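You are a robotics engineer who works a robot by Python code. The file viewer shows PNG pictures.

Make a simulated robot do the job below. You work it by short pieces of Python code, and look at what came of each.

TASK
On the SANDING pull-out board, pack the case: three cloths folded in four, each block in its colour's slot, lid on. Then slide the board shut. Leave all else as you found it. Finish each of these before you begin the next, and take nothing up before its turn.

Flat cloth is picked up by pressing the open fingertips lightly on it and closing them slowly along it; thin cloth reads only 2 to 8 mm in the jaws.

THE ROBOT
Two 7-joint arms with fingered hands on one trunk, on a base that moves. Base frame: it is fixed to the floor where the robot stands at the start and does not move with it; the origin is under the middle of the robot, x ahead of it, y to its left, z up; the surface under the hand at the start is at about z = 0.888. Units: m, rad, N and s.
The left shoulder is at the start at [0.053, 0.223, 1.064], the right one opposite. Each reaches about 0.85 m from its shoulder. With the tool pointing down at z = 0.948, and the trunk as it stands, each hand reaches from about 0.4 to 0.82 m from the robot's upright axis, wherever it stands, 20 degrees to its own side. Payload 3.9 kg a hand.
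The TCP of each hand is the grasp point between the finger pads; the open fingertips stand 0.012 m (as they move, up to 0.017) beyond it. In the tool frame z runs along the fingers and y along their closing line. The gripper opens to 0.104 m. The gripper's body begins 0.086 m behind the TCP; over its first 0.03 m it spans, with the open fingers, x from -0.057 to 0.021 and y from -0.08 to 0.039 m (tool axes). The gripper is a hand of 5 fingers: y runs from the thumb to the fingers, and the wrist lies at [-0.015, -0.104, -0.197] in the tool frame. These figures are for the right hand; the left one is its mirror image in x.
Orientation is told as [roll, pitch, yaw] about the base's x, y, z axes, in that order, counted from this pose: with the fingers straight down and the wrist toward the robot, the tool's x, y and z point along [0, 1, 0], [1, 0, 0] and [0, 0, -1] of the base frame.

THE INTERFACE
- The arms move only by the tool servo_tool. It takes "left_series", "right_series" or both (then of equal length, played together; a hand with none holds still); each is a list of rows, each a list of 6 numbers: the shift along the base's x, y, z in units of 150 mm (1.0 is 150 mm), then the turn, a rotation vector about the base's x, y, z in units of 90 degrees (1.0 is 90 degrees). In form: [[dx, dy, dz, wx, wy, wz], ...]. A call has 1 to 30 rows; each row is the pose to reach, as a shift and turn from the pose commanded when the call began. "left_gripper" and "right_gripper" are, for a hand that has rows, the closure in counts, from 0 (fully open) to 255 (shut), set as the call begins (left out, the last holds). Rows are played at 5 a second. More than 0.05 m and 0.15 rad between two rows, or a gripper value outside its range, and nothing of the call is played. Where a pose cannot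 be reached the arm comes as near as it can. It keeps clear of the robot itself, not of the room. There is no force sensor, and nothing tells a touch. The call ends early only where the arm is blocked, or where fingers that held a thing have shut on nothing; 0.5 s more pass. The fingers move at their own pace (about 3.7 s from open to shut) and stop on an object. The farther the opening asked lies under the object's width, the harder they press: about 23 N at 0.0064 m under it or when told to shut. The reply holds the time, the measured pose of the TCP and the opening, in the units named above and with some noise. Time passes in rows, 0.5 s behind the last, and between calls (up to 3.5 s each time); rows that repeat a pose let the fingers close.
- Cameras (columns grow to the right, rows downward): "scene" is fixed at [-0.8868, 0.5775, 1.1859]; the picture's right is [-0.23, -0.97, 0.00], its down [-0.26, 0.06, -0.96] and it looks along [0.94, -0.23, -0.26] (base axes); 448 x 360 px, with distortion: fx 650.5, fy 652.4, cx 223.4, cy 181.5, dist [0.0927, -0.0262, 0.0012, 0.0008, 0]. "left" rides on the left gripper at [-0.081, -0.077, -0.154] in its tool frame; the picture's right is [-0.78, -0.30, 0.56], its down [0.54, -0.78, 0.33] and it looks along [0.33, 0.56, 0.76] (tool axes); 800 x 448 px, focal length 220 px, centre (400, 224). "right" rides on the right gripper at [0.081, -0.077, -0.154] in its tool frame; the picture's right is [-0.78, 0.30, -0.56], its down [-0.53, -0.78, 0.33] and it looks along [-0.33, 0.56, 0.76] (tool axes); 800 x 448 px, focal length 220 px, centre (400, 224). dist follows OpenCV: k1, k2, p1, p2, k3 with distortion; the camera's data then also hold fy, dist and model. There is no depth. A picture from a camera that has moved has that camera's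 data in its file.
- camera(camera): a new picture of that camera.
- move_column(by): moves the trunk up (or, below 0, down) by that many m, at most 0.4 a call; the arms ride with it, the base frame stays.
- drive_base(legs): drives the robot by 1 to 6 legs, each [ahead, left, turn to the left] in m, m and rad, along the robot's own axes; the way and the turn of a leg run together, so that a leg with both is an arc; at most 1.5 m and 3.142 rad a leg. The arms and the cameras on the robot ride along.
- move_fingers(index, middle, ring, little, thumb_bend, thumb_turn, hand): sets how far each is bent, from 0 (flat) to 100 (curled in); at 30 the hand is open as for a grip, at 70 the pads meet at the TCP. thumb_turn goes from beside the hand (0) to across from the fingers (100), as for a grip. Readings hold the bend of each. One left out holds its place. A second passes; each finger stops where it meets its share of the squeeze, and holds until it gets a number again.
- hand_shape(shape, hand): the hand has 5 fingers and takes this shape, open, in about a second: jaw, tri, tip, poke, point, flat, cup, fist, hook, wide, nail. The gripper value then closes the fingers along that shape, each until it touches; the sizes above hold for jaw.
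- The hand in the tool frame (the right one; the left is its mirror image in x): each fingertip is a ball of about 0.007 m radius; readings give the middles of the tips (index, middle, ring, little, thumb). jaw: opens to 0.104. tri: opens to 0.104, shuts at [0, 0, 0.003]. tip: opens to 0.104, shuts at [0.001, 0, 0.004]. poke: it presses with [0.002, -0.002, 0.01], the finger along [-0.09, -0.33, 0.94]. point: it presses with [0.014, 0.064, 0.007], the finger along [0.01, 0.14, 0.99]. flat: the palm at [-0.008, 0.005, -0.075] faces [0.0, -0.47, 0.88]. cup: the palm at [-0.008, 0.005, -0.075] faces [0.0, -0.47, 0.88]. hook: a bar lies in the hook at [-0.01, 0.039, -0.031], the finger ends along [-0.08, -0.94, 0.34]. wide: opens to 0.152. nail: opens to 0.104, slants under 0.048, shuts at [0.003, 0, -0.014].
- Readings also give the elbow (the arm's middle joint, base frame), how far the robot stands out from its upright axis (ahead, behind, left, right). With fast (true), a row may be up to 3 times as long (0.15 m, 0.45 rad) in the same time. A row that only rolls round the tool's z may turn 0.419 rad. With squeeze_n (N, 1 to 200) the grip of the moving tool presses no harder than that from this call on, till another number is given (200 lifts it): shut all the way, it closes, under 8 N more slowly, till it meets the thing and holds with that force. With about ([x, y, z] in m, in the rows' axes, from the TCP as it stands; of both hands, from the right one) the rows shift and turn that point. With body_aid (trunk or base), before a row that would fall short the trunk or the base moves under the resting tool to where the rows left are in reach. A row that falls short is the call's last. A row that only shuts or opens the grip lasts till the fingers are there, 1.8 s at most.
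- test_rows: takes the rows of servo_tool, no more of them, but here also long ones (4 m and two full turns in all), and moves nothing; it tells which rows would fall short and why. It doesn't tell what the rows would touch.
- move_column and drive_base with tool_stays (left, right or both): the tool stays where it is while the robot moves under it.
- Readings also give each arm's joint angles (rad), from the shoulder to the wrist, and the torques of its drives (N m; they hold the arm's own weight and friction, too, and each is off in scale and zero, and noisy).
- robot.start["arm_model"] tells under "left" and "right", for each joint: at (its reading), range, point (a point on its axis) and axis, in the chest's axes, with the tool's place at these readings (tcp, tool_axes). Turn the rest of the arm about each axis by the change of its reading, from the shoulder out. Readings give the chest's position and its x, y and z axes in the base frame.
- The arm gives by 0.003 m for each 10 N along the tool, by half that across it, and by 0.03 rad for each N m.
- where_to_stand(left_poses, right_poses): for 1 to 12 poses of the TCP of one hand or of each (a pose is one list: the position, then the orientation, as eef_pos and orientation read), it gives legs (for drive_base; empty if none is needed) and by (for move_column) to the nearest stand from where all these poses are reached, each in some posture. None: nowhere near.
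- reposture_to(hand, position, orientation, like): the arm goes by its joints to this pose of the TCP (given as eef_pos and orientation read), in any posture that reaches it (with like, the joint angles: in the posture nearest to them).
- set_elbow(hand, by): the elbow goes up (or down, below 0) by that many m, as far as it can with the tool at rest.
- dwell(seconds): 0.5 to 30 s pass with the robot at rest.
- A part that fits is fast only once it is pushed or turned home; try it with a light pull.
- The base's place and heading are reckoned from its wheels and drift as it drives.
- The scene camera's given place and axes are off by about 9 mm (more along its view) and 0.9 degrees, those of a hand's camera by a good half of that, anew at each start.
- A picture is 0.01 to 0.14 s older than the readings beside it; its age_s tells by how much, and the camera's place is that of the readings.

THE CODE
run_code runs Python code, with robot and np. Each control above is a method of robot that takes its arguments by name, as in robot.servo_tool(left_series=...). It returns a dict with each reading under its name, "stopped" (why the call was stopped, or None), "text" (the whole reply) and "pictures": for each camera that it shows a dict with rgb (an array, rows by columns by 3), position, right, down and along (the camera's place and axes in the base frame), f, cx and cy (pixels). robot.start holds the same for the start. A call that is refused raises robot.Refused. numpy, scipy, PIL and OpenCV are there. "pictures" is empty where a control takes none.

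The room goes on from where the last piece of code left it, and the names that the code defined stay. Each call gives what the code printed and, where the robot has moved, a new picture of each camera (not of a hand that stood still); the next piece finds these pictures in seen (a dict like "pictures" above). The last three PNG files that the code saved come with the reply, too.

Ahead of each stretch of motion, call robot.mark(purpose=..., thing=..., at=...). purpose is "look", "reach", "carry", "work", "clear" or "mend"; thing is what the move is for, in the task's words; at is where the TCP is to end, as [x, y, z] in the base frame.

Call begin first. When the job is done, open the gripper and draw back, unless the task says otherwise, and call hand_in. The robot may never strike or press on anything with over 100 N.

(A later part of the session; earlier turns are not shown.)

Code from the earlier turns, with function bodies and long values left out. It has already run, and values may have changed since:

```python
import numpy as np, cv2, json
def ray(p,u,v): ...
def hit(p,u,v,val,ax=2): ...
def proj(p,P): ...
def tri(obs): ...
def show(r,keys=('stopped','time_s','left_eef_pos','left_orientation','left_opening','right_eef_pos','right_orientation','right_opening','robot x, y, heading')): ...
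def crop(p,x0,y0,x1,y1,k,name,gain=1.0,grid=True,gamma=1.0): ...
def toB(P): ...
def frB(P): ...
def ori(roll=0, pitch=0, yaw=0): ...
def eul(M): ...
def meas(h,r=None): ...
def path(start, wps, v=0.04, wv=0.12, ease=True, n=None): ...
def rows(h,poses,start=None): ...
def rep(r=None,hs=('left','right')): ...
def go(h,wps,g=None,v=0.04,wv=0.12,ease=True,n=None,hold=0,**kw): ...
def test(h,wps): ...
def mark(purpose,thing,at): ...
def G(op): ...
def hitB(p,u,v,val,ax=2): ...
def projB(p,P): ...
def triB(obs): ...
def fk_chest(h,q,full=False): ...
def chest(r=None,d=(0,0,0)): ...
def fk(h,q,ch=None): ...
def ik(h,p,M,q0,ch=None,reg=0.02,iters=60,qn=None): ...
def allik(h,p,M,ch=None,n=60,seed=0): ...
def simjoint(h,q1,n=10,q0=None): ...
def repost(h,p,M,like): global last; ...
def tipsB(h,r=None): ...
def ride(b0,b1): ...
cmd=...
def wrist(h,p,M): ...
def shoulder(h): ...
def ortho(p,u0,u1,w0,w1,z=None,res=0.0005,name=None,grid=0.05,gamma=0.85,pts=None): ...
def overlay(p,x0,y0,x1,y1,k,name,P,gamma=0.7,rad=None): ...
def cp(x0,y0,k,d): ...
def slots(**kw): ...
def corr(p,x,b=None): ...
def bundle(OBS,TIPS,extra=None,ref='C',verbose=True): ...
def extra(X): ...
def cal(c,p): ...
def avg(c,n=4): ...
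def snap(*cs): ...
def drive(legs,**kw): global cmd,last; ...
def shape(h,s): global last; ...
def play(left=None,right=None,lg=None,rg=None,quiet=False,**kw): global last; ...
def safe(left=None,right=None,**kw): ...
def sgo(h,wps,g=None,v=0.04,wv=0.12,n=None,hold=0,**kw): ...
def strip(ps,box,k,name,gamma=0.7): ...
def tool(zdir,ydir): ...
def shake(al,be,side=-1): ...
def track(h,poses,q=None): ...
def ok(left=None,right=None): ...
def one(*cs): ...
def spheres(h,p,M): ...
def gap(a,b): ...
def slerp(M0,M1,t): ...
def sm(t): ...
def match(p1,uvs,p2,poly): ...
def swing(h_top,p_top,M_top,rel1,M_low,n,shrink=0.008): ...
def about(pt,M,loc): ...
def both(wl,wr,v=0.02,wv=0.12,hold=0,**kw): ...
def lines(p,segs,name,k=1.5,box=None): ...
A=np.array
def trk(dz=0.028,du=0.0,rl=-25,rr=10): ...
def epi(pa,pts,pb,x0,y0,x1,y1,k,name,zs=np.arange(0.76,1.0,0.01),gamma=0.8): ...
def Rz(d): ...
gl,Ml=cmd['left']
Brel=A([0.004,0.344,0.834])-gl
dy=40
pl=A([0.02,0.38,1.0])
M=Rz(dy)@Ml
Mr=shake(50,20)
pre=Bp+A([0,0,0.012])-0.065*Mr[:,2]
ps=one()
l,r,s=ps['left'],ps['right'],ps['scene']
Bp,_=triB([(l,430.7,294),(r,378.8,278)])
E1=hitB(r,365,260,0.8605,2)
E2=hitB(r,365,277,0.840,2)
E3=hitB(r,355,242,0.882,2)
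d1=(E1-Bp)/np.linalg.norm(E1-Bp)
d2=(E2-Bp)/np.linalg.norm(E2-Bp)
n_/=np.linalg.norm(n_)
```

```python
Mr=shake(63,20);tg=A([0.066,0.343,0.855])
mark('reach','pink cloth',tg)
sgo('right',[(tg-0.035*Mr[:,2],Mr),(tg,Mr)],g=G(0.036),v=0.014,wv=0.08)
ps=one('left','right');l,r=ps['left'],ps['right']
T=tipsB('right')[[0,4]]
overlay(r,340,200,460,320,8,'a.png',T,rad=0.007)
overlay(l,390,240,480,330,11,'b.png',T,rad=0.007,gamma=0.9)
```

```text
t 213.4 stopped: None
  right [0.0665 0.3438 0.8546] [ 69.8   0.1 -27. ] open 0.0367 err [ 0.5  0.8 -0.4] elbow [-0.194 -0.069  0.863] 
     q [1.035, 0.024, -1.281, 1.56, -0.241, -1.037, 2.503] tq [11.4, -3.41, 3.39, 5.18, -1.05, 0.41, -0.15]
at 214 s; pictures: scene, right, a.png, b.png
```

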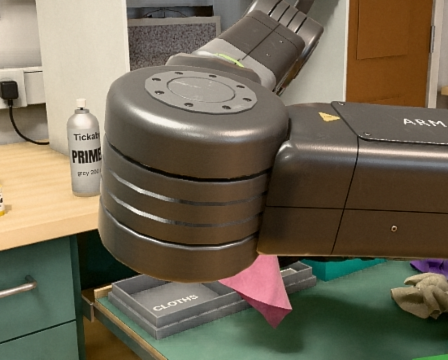

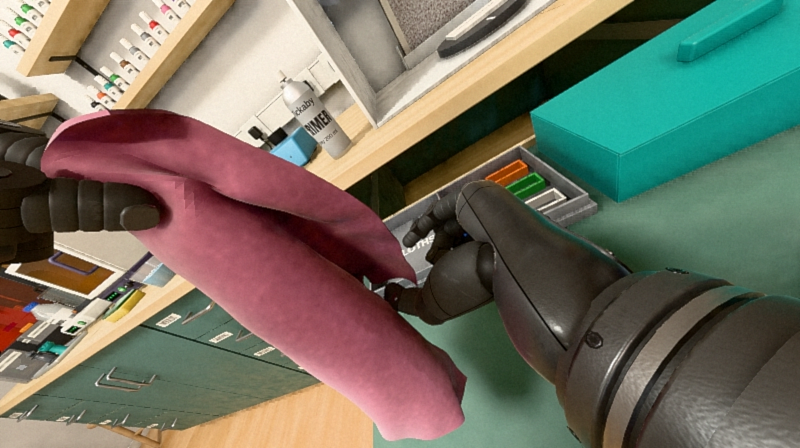

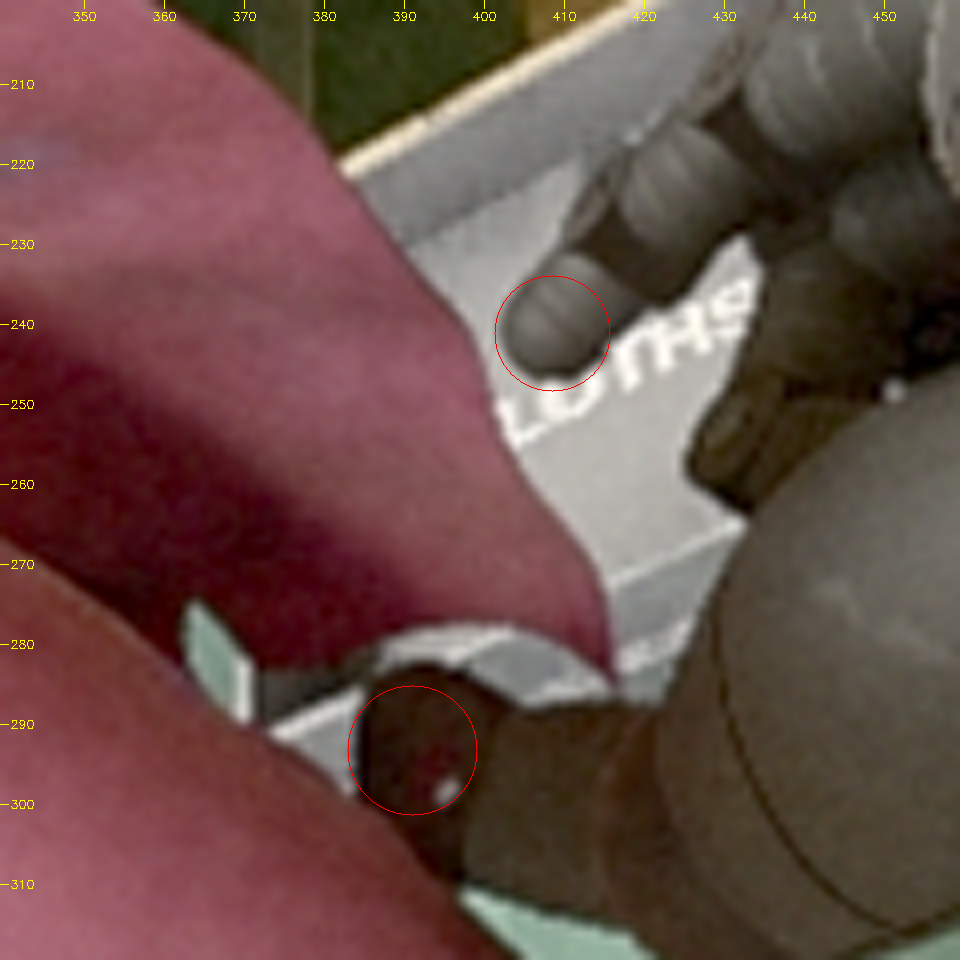

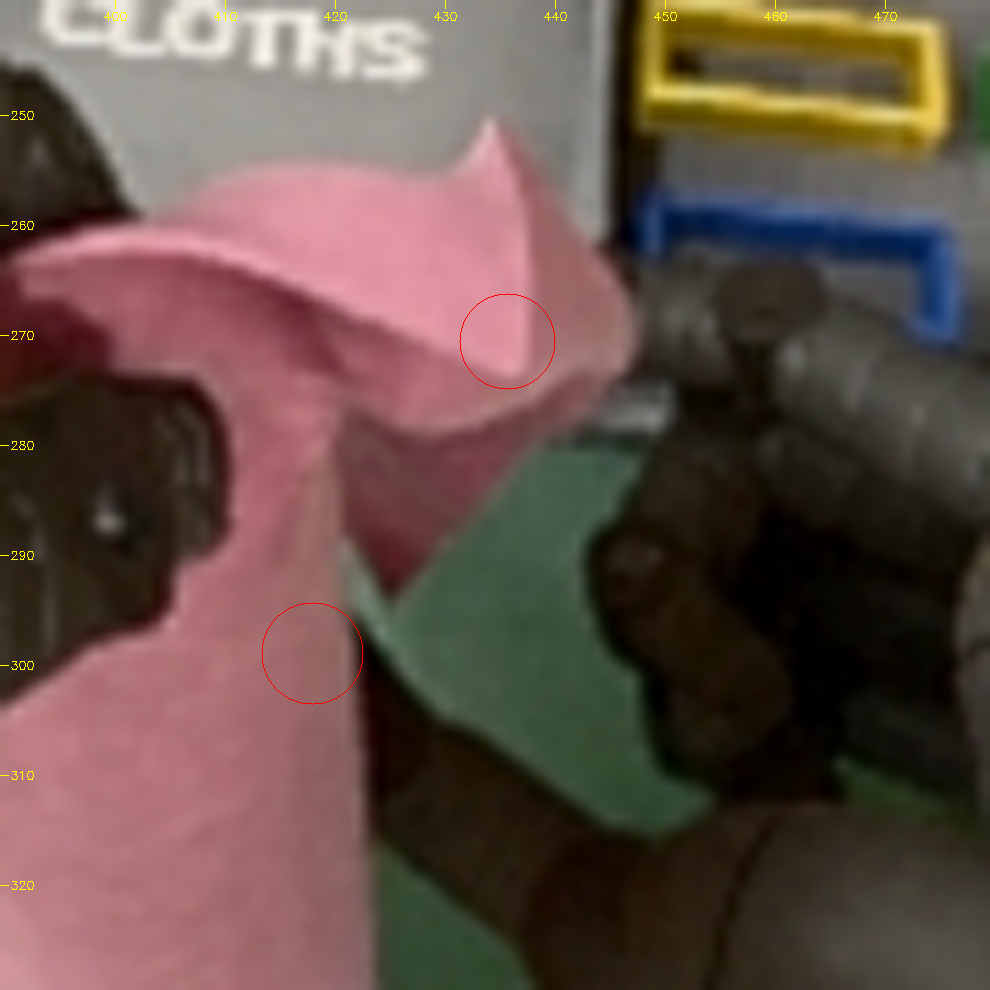

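```python
ps=one('left','right');l,r=ps['left'],ps['right']
T=tipsB('right')[[0,4]]
overlay(r,340,200,460,320,8,'a.png',np.vstack([T,T.mean(0)]),rad=0.004)
epi(r,[(416,285),(404,255),(398,277)],l,400,250,460,310,15,'b.png',zs=np.arange(0.80,0.90,0.01),gamma=1.0)
Bp,e=triB([(l,425,295),(r,416,285)]);p,M=meas('right');print(Bp.round(4),e,((Bp-p)@M).round(4))
```

```text
[0.0593 0.3469 0.8281] [0.4 0.7] [-0.025  -0.0078  0.0087]
at 214 s; pictures: a.png, b.png
```

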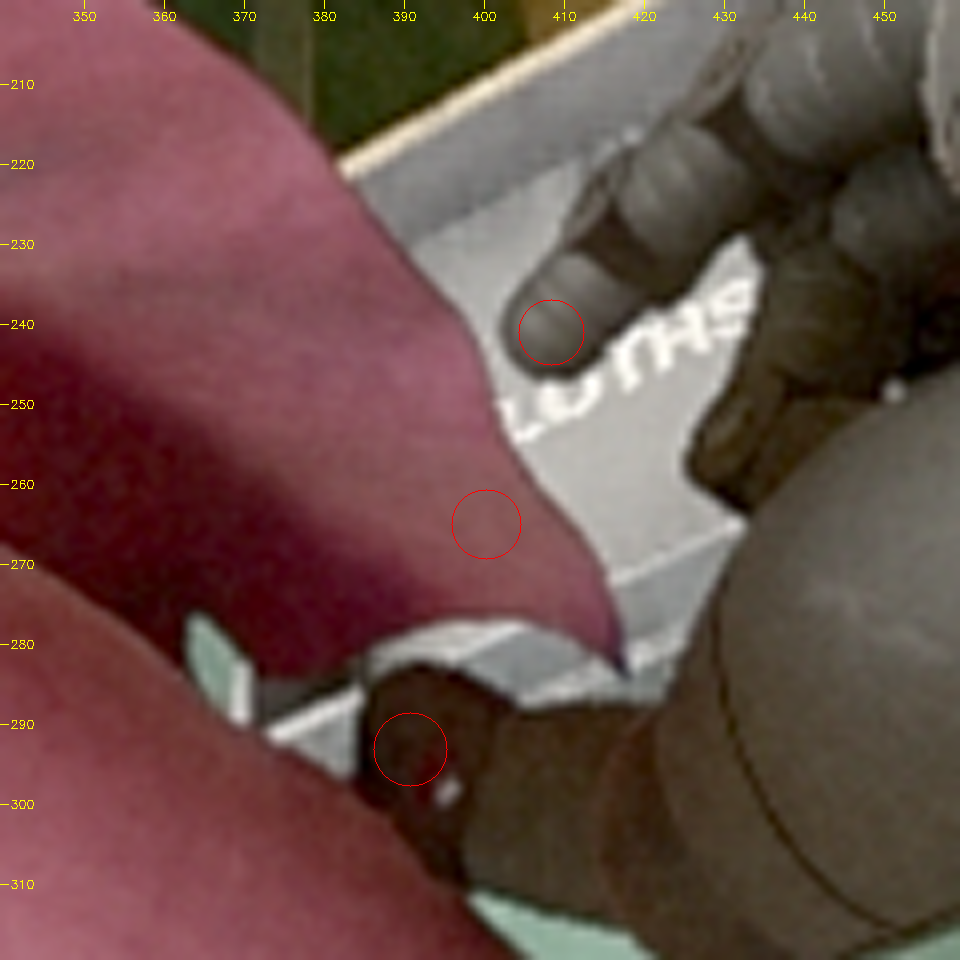

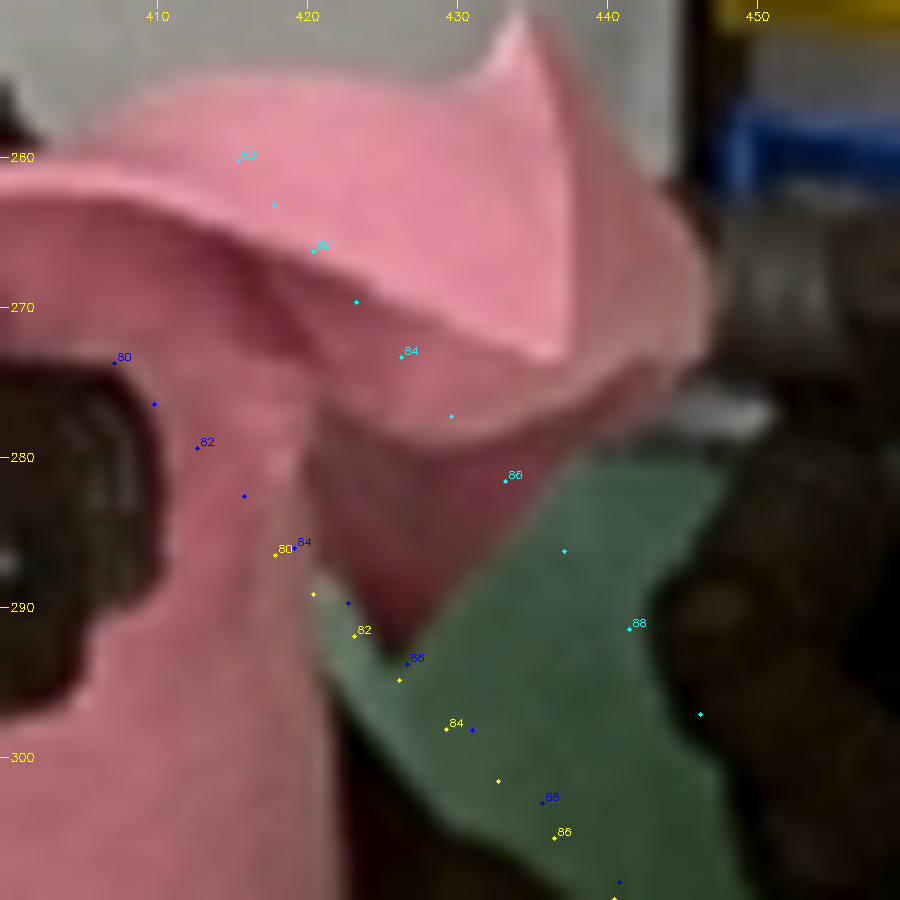

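```python
for X in (hitB(r,404,255,0.865,2),hitB(r,398,277,0.845,2)): print(((X-p)@M).round(4))
tg=cmd['right'][0]+Mr@A([-0.002,0,0.007])
go('right',[(tg,Mr)],n=1,hold=8,g=255,squeeze_n=12)
ps=one('left','right');l,r=ps['left'],ps['right']
T=tipsB('right')[[0,4]];print(np.linalg.norm(T[0]-T[1]).round(4))
overlay(r,340,200,460,320,8,'a.png',T,rad=0.007)
overlay(l,390,240,480,330,11,'b.png',T,rad=0.007,gamma=0.9)
```

```text
[ 0.0072  0.0018 -0.0106]
[-0.006  -0.008   0.0115]
t 216.6 stopped: None
  right [0.0688 0.3484 0.8502] [ 69.7   0.1 -27. ] open 0.0 err [ 0.2  0.1 -0.5] elbow [-0.196 -0.064  0.862] 
     q [1.03, 0.01, -1.281, 1.531, -0.253, -1.023, 2.508] tq [10.95, -3.35, 3.66, 5.53, -1.06, 0.39, -0.21]
0.0119
at 217 s; pictures: scene, right, a.png, b.png
```

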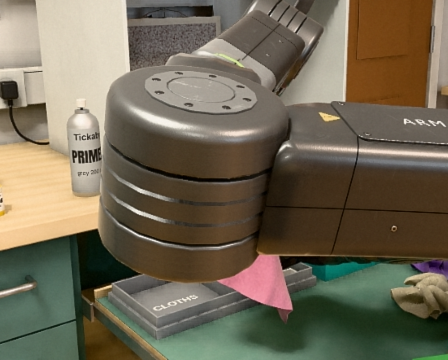

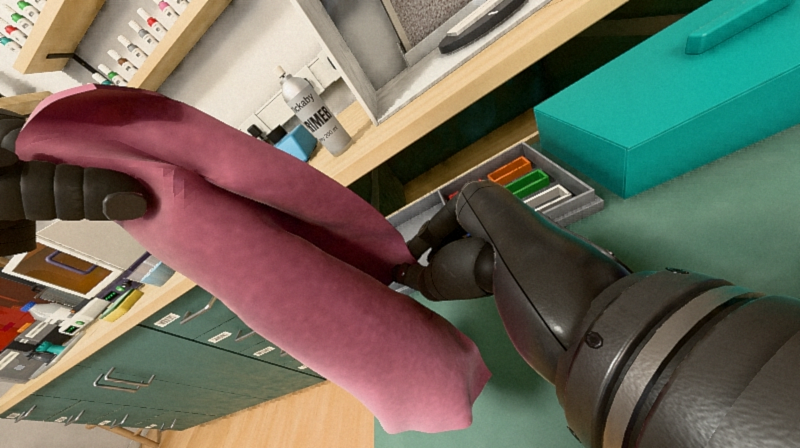

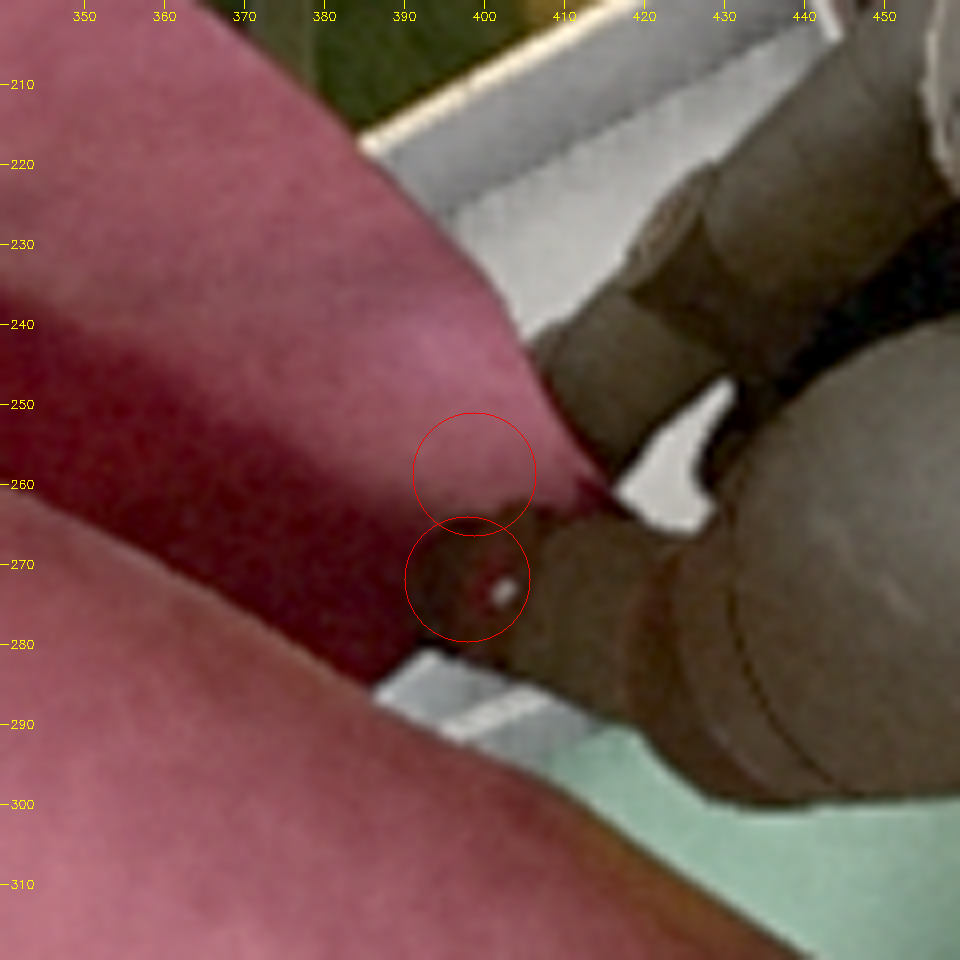

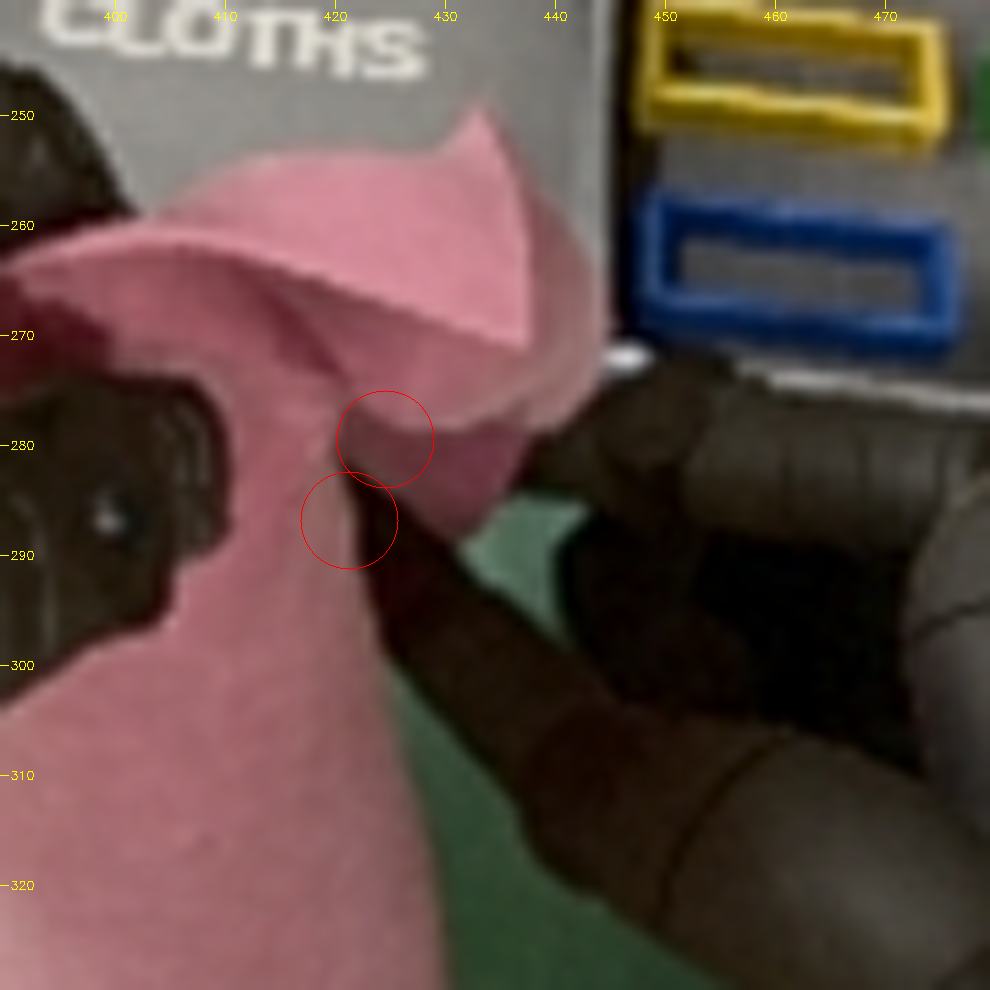

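```python
MLh=ori(-25,0,-28);MRh=ori(5,0,25)
d=swing('left',[-0.04,0.475,0.985],MLh,[0,-0.162,0.018],MRh,15)
e1=path(d['left'][-1],[(A([-0.095,0.48,0.918]),MLh)],0.025,0.1,n=4);e2=path(d['right'][-1],[(A([-0.095,0.316,0.938]),MRh)],0.025,0.1,n=4)
L=d['left']+e1;R=d['right']+e2
print(min(gap(a,b) for a,b in zip(L,R)),ok(left=L,right=R))
mark('work','pink cloth',R[-1][0])
safe(left=L,right=R)
ps=one();l,r,s=ps['left'],ps['right'],ps['scene']
crop(l,330,70,600,340,4,'b.png')
crop(r,200,70,470,340,4,'c.png')
```

```text
0.08404270537751139 OK
t 223.8 stopped: None
  left [-0.0952  0.4793  0.9183] [-25.   -0.2 -27.9] open 0.0 err [-0.2 -0.7  0.3] elbow [-0.434  0.696  1.067] 
     q [1.808, 1.587, -1.573, 1.929, 2.098, -1.058, -0.106] tq [10.75, -1.98, 8.77, -0.58, 0.51, 0.37, -0.03]
  right [-0.0951  0.3166  0.9383] [ 5.1 -0.1 25. ] open 0.0 err [-0.1  0.6  0.3] elbow [-0.125 -0.056  1.095] 
     q [1.798, -0.012, -1.424, 1.789, 1.059, -1.482, 1.395] tq [11.27, 0.18, 5.0, -0.29, -0.64, 0.21, -0.17]
at 224 s; pictures: scene, right, left, b.png, c.png
```

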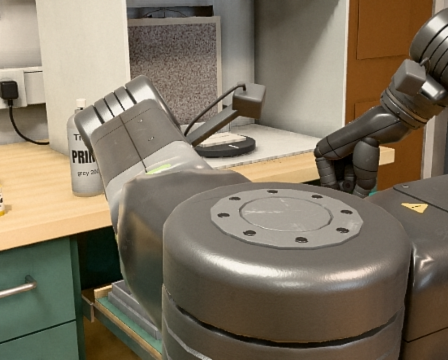

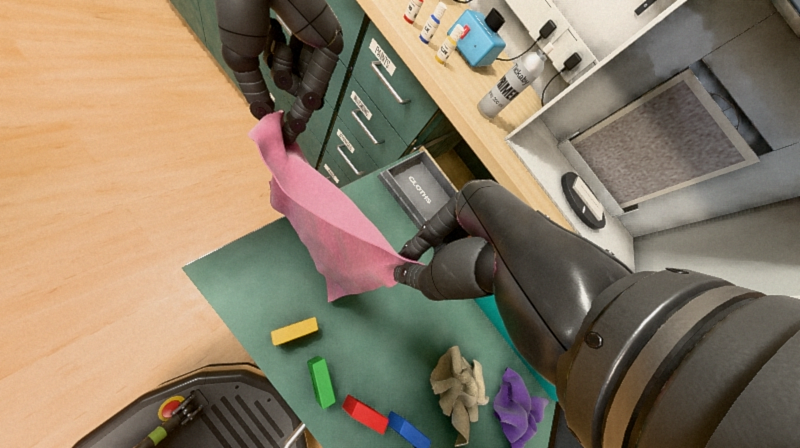

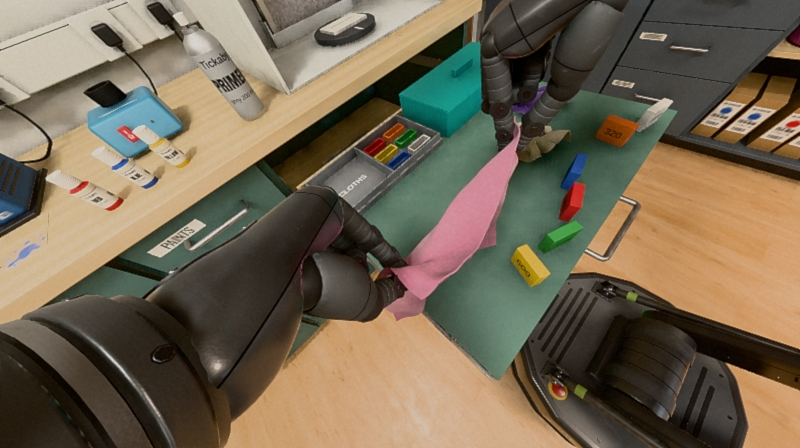

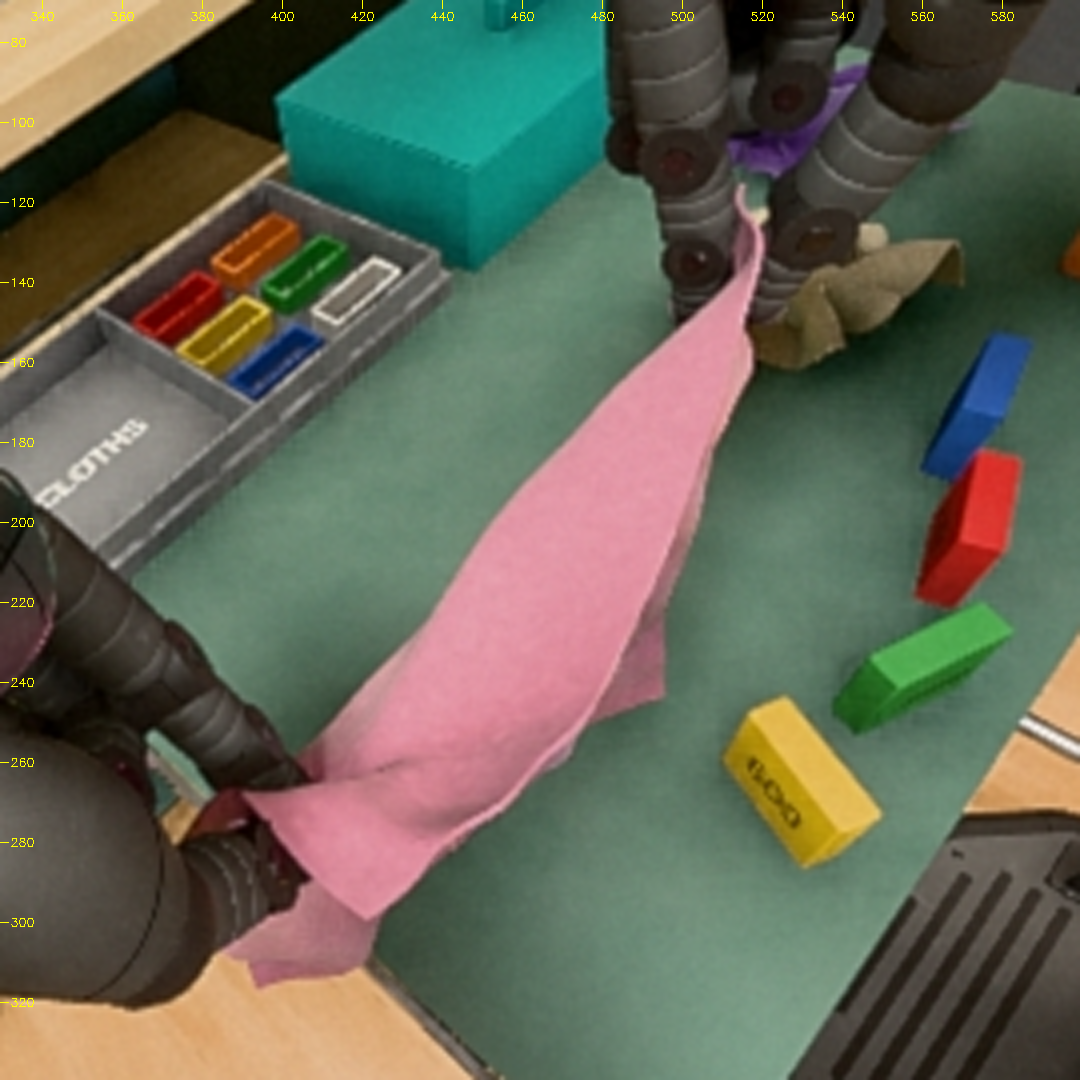

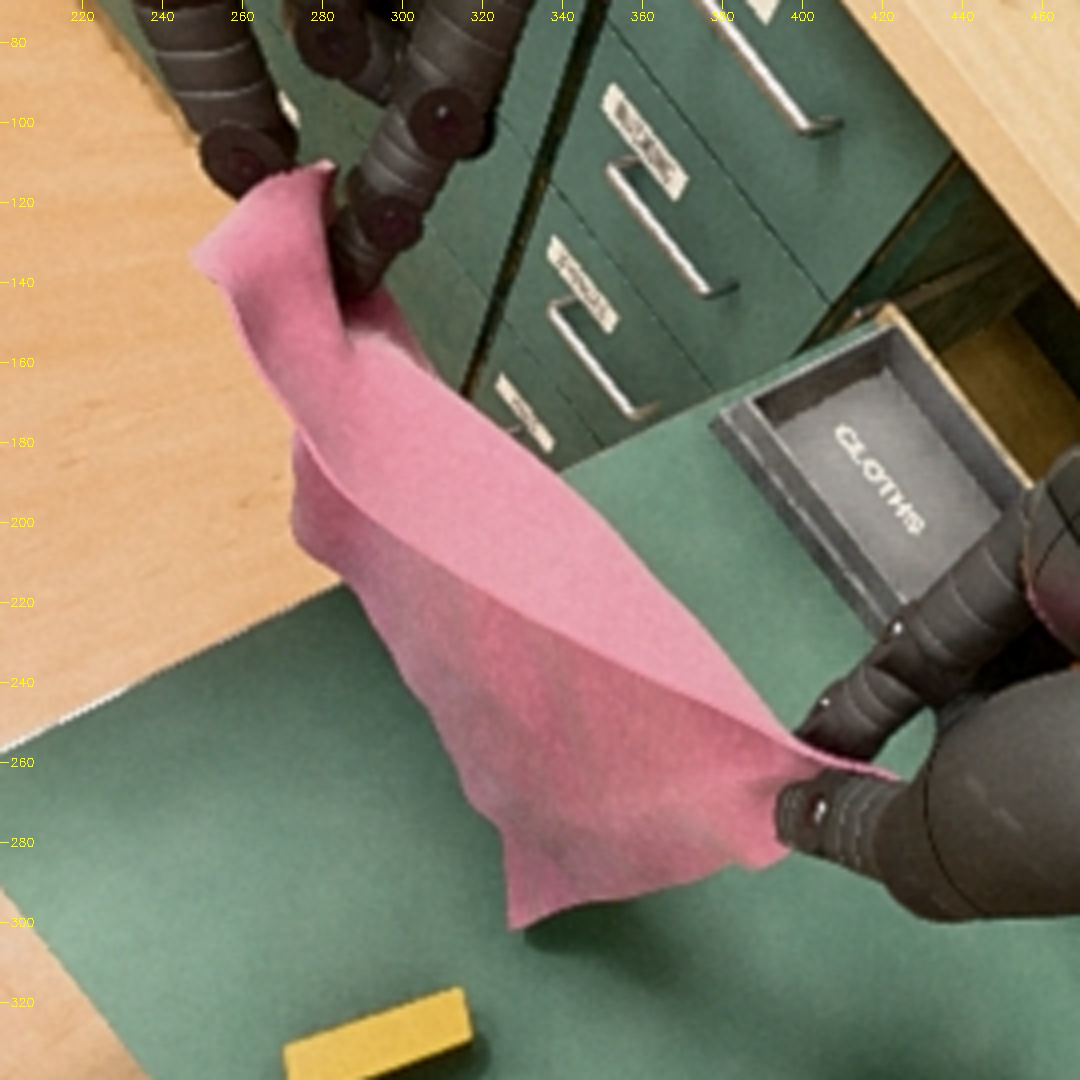

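```python
ps=one('left','right');l,r=ps['left'],ps['right']
crop(l,360,200,520,340,7,'b.png')
crop(r,240,150,420,320,6,'c.png')
print(triB([(l,495,243),(r,328,302)]),triB([(l,394,316),(r,274,178)]),triB([(l,420,311),(r,274,203)]))
```

```text
(array([-0.1173,  0.3197,  0.7539]), array([1.2, 1.4])) (array([-0.0818,  0.5081,  0.7895]), array([0.4, 0.4])) (array([-0.1   ,  0.4794,  0.7773]), array([0.6, 0.6]))
at 226 s; pictures: b.png, c.png
```

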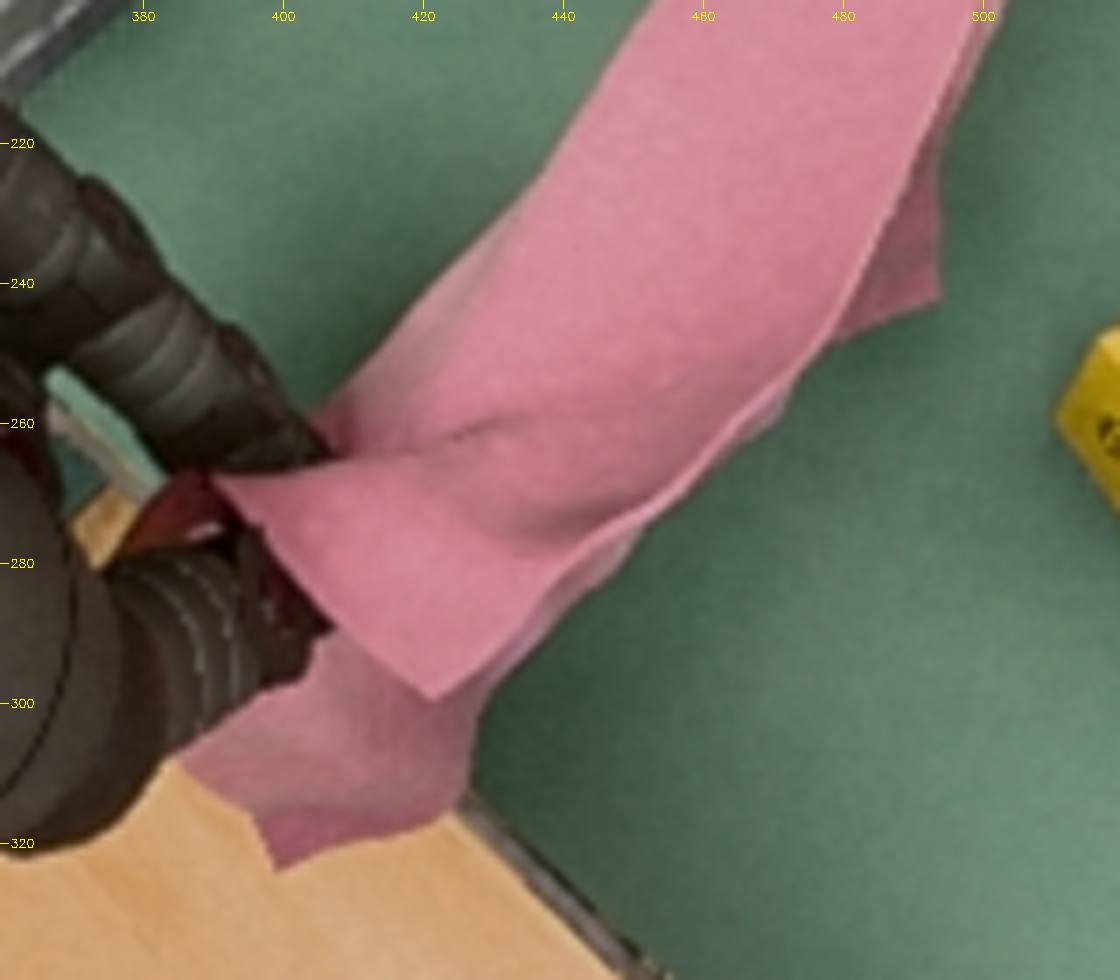

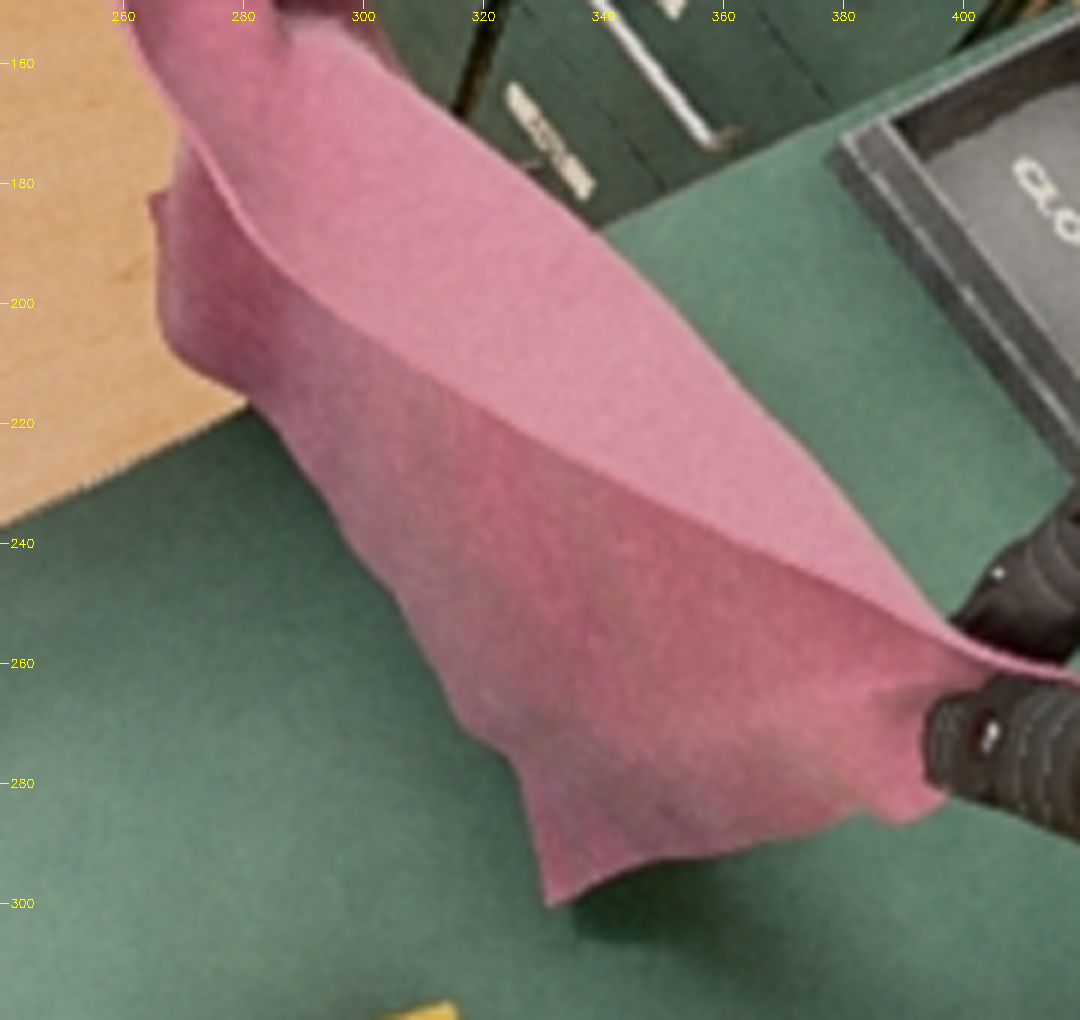

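```python
for k,a,b in [('C',(493.5,242),(331,300.5)),('D',(399.5,323.5),(264.5,183)),('m',(424,316),(268,207)),('A',(421,299.5),(247.5,134))]:
    X,e=triB([(l,*a),(r,*b)]);print(k,X.round(4),e,np.linalg.norm(X-cmd['left'][0]).round(3),np.linalg.norm(X-cmd['right'][0]).round(3))
```

```text
C [-0.1134  0.3186  0.7524] [0.6 0.7] 0.232 0.187
D [-0.093   0.5099  0.7819] [0.6 0.5] 0.139 0.249
m [-0.1075  0.4802  0.771 ] [0.2 0.2] 0.148 0.235
A [-0.1248  0.4837  0.9223] [0.6 0.6] 0.03 0.171
at 226 s; pictures: none, as the robot has not moved
```

```python
wL,wR=0.485,0.325
Rt=[(-0.093,0.937),(-0.09,0.921),(-0.075,0.907),(-0.035,0.888),(0.01,0.855),(0.05,0.82)]
Lt=[(-0.096,0.896),(-0.093,0.879),(-0.077,0.865),(-0.039,0.846),(0.001,0.814),(0.035,0.781)]
def interp(h,pts,subs):
    out=[];a=cmd[h]
    for b,k in zip(pts,subs):
        for i in range(1,k+1): out.append((a[0]+(b[0]-a[0])*i/k,slerp(a[1],b[1],i/k)))
        a=b
    return out
sub=[3,2,2,3,3,4]
L=interp('left',[(A([u,wL,z]),MLh) for u,z in Lt],sub);R=interp('right',[(A([u,wR,z]),MRh) for u,z in Rt],sub)
print([np.linalg.norm(a[0]-b[0]).round(3) for a,b in zip(L,R)][::3])
mark('work','pink cloth',R[-1][0])
safe(left=L,right=R)
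ps=one();l,r,s=ps['left'],ps['right'],ps['scene']
crop(l,330,70,600,380,4,'b.png')
crop(r,170,70,470,400,3,'c.png')
ortho(r,-0.2,0.12,0.25,0.56,z=0.734,name='a.png',grid=0.05)
```

```text
[np.float64(0.165), np.float64(0.165), np.float64(0.165), np.float64(0.165), np.float64(0.165), np.float64(0.165)]
t 229.9 stopped: None
  left [0.0345 0.4838 0.7816] [-24.8  -0.1 -28. ] open 0.0 err [-0.5 -1.2  0.6] elbow [-0.302  0.66   1.043] 
     q [1.585, 1.162, -1.731, 1.377, 2.286, -0.822, -0.496] tq [19.98, 1.37, 8.55, 0.41, 0.43, 0.32, 0.03]
  right [0.0504 0.3252 0.8197] [ 5.1 -0.1 25. ] open 0.0 err [ 0.4  0.2 -0.3] elbow [-0.129 -0.039  1.031] 
     q [1.611, -0.065, -1.587, 1.253, 0.974, -1.079, 1.047] tq [13.57, -0.18, 4.25, 1.36, -0.66, 0.36, -0.07]
at 230 s; pictures: scene, right, left, b.png, c.png, a.png
```

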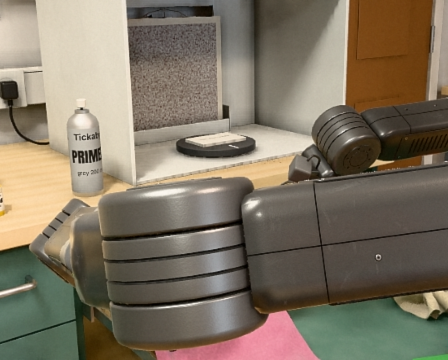

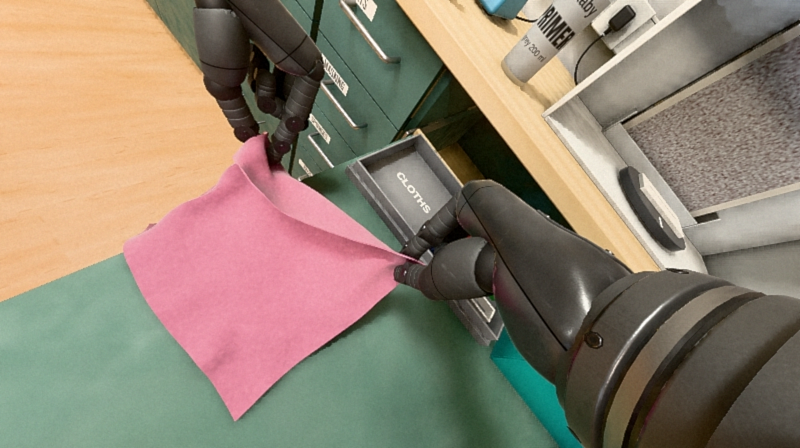

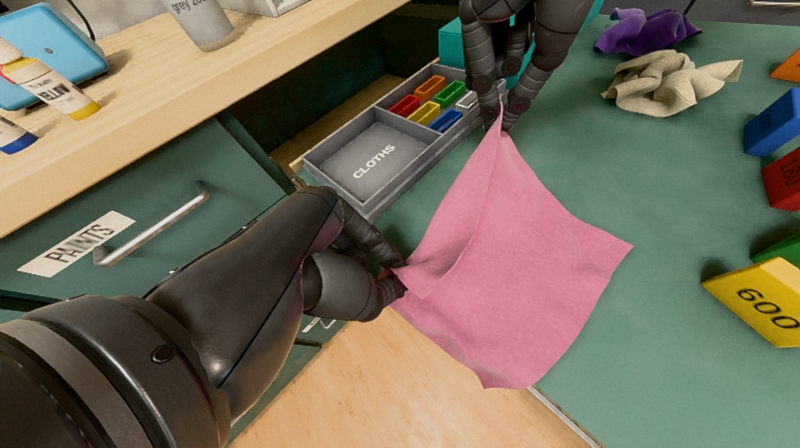

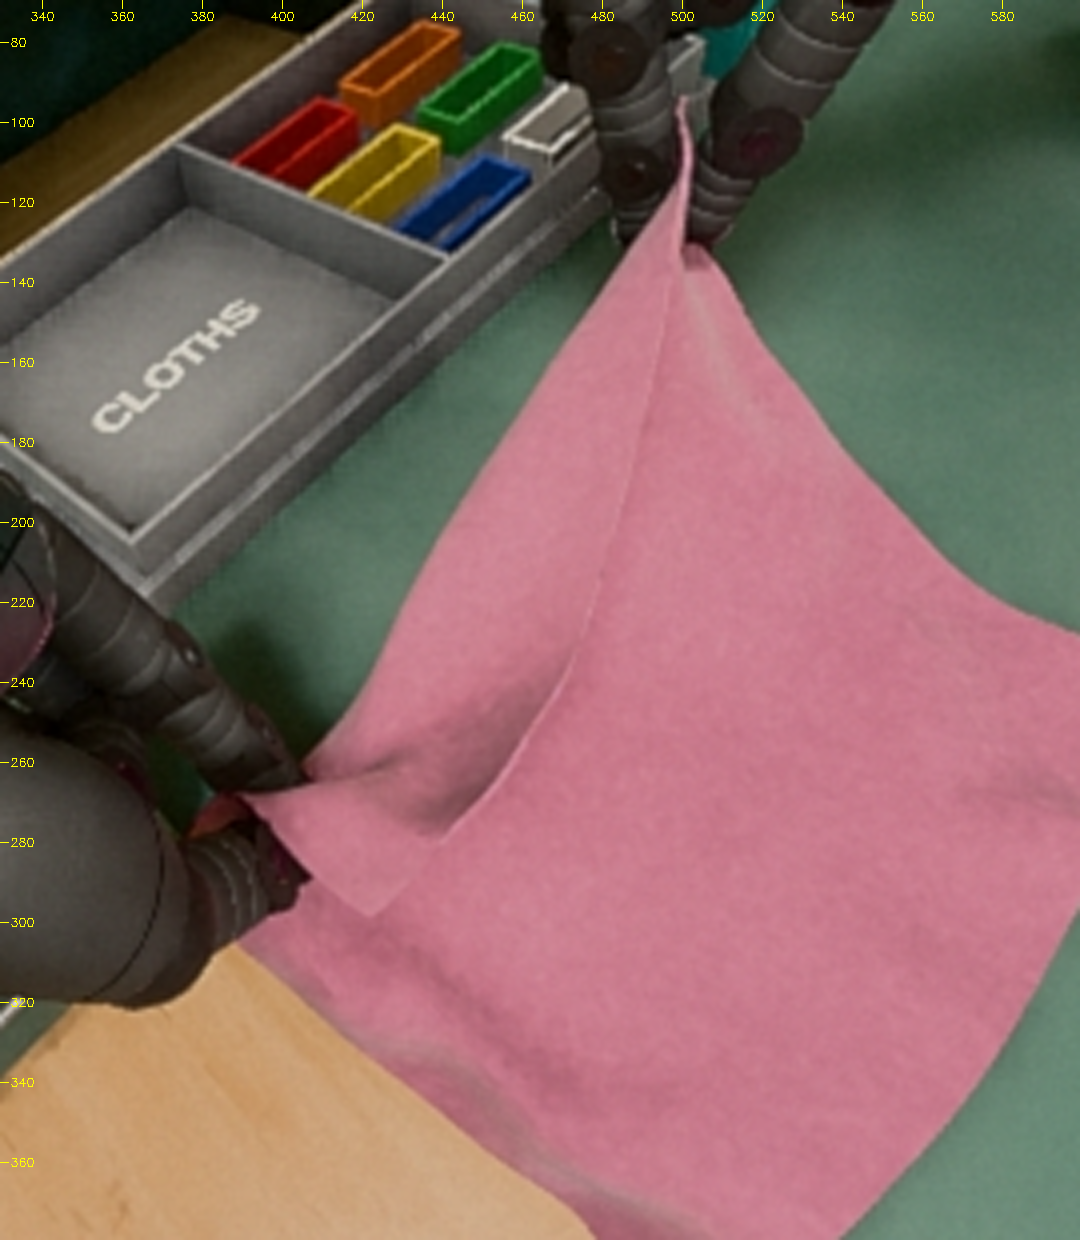

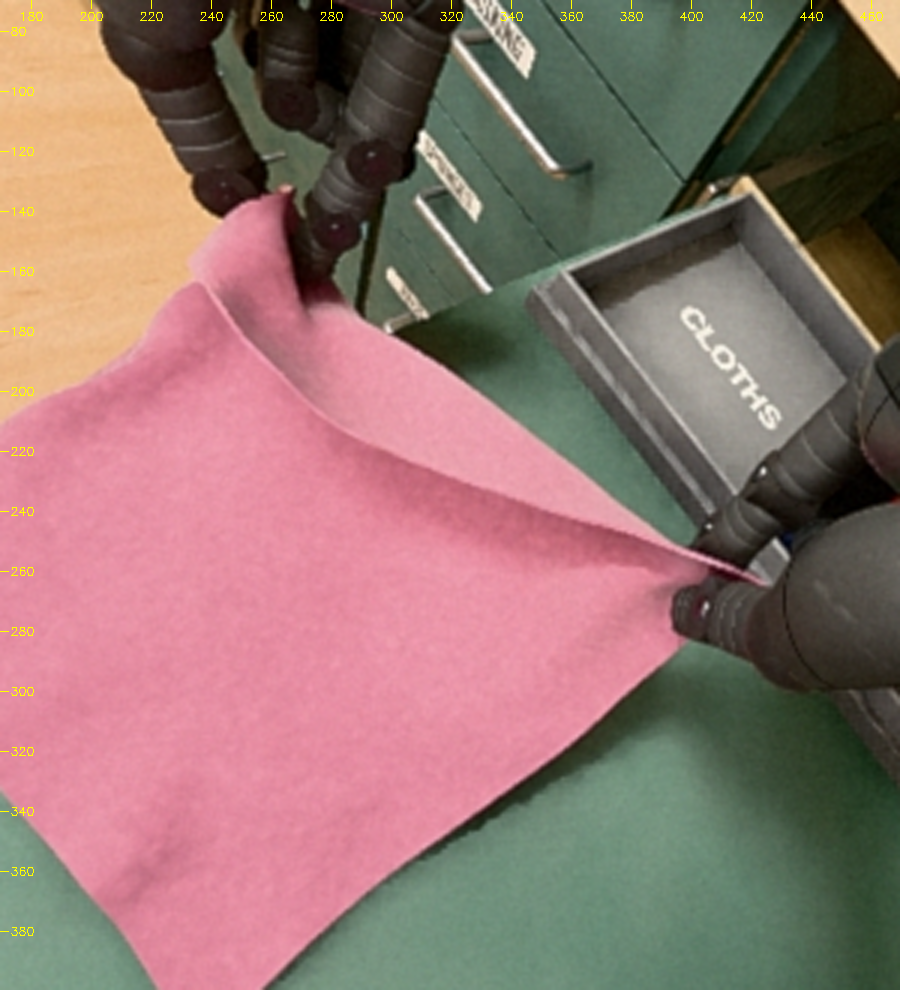

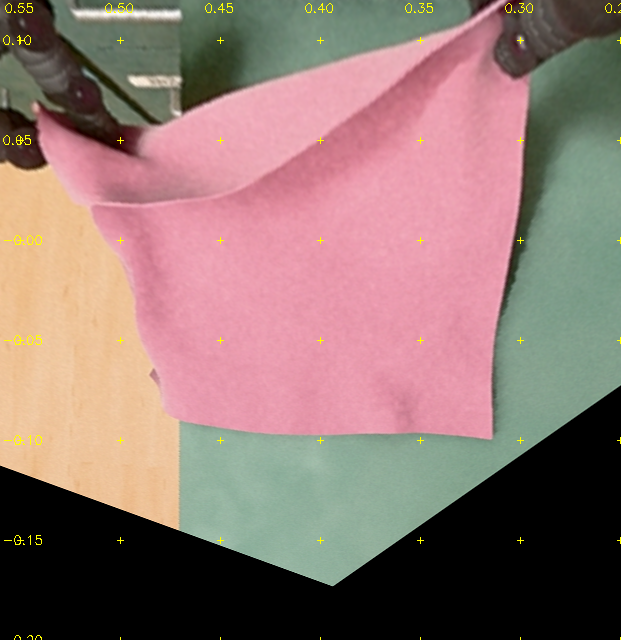

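```python
crop(l,440,330,560,410,9,'b.png')
crop(r,110,195,210,275,10,'c.png')
print(triB([(l,484,388),(r,150,225)]),triB([(l,633,246),(r,235,421)]))
```

```text
(array([-0.0687,  0.4985,  0.7039]), array([1.2, 1.2])) (array([-0.0982,  0.3139,  0.7342]), array([1.4, 1.9]))
at 230 s; pictures: b.png, c.png
```

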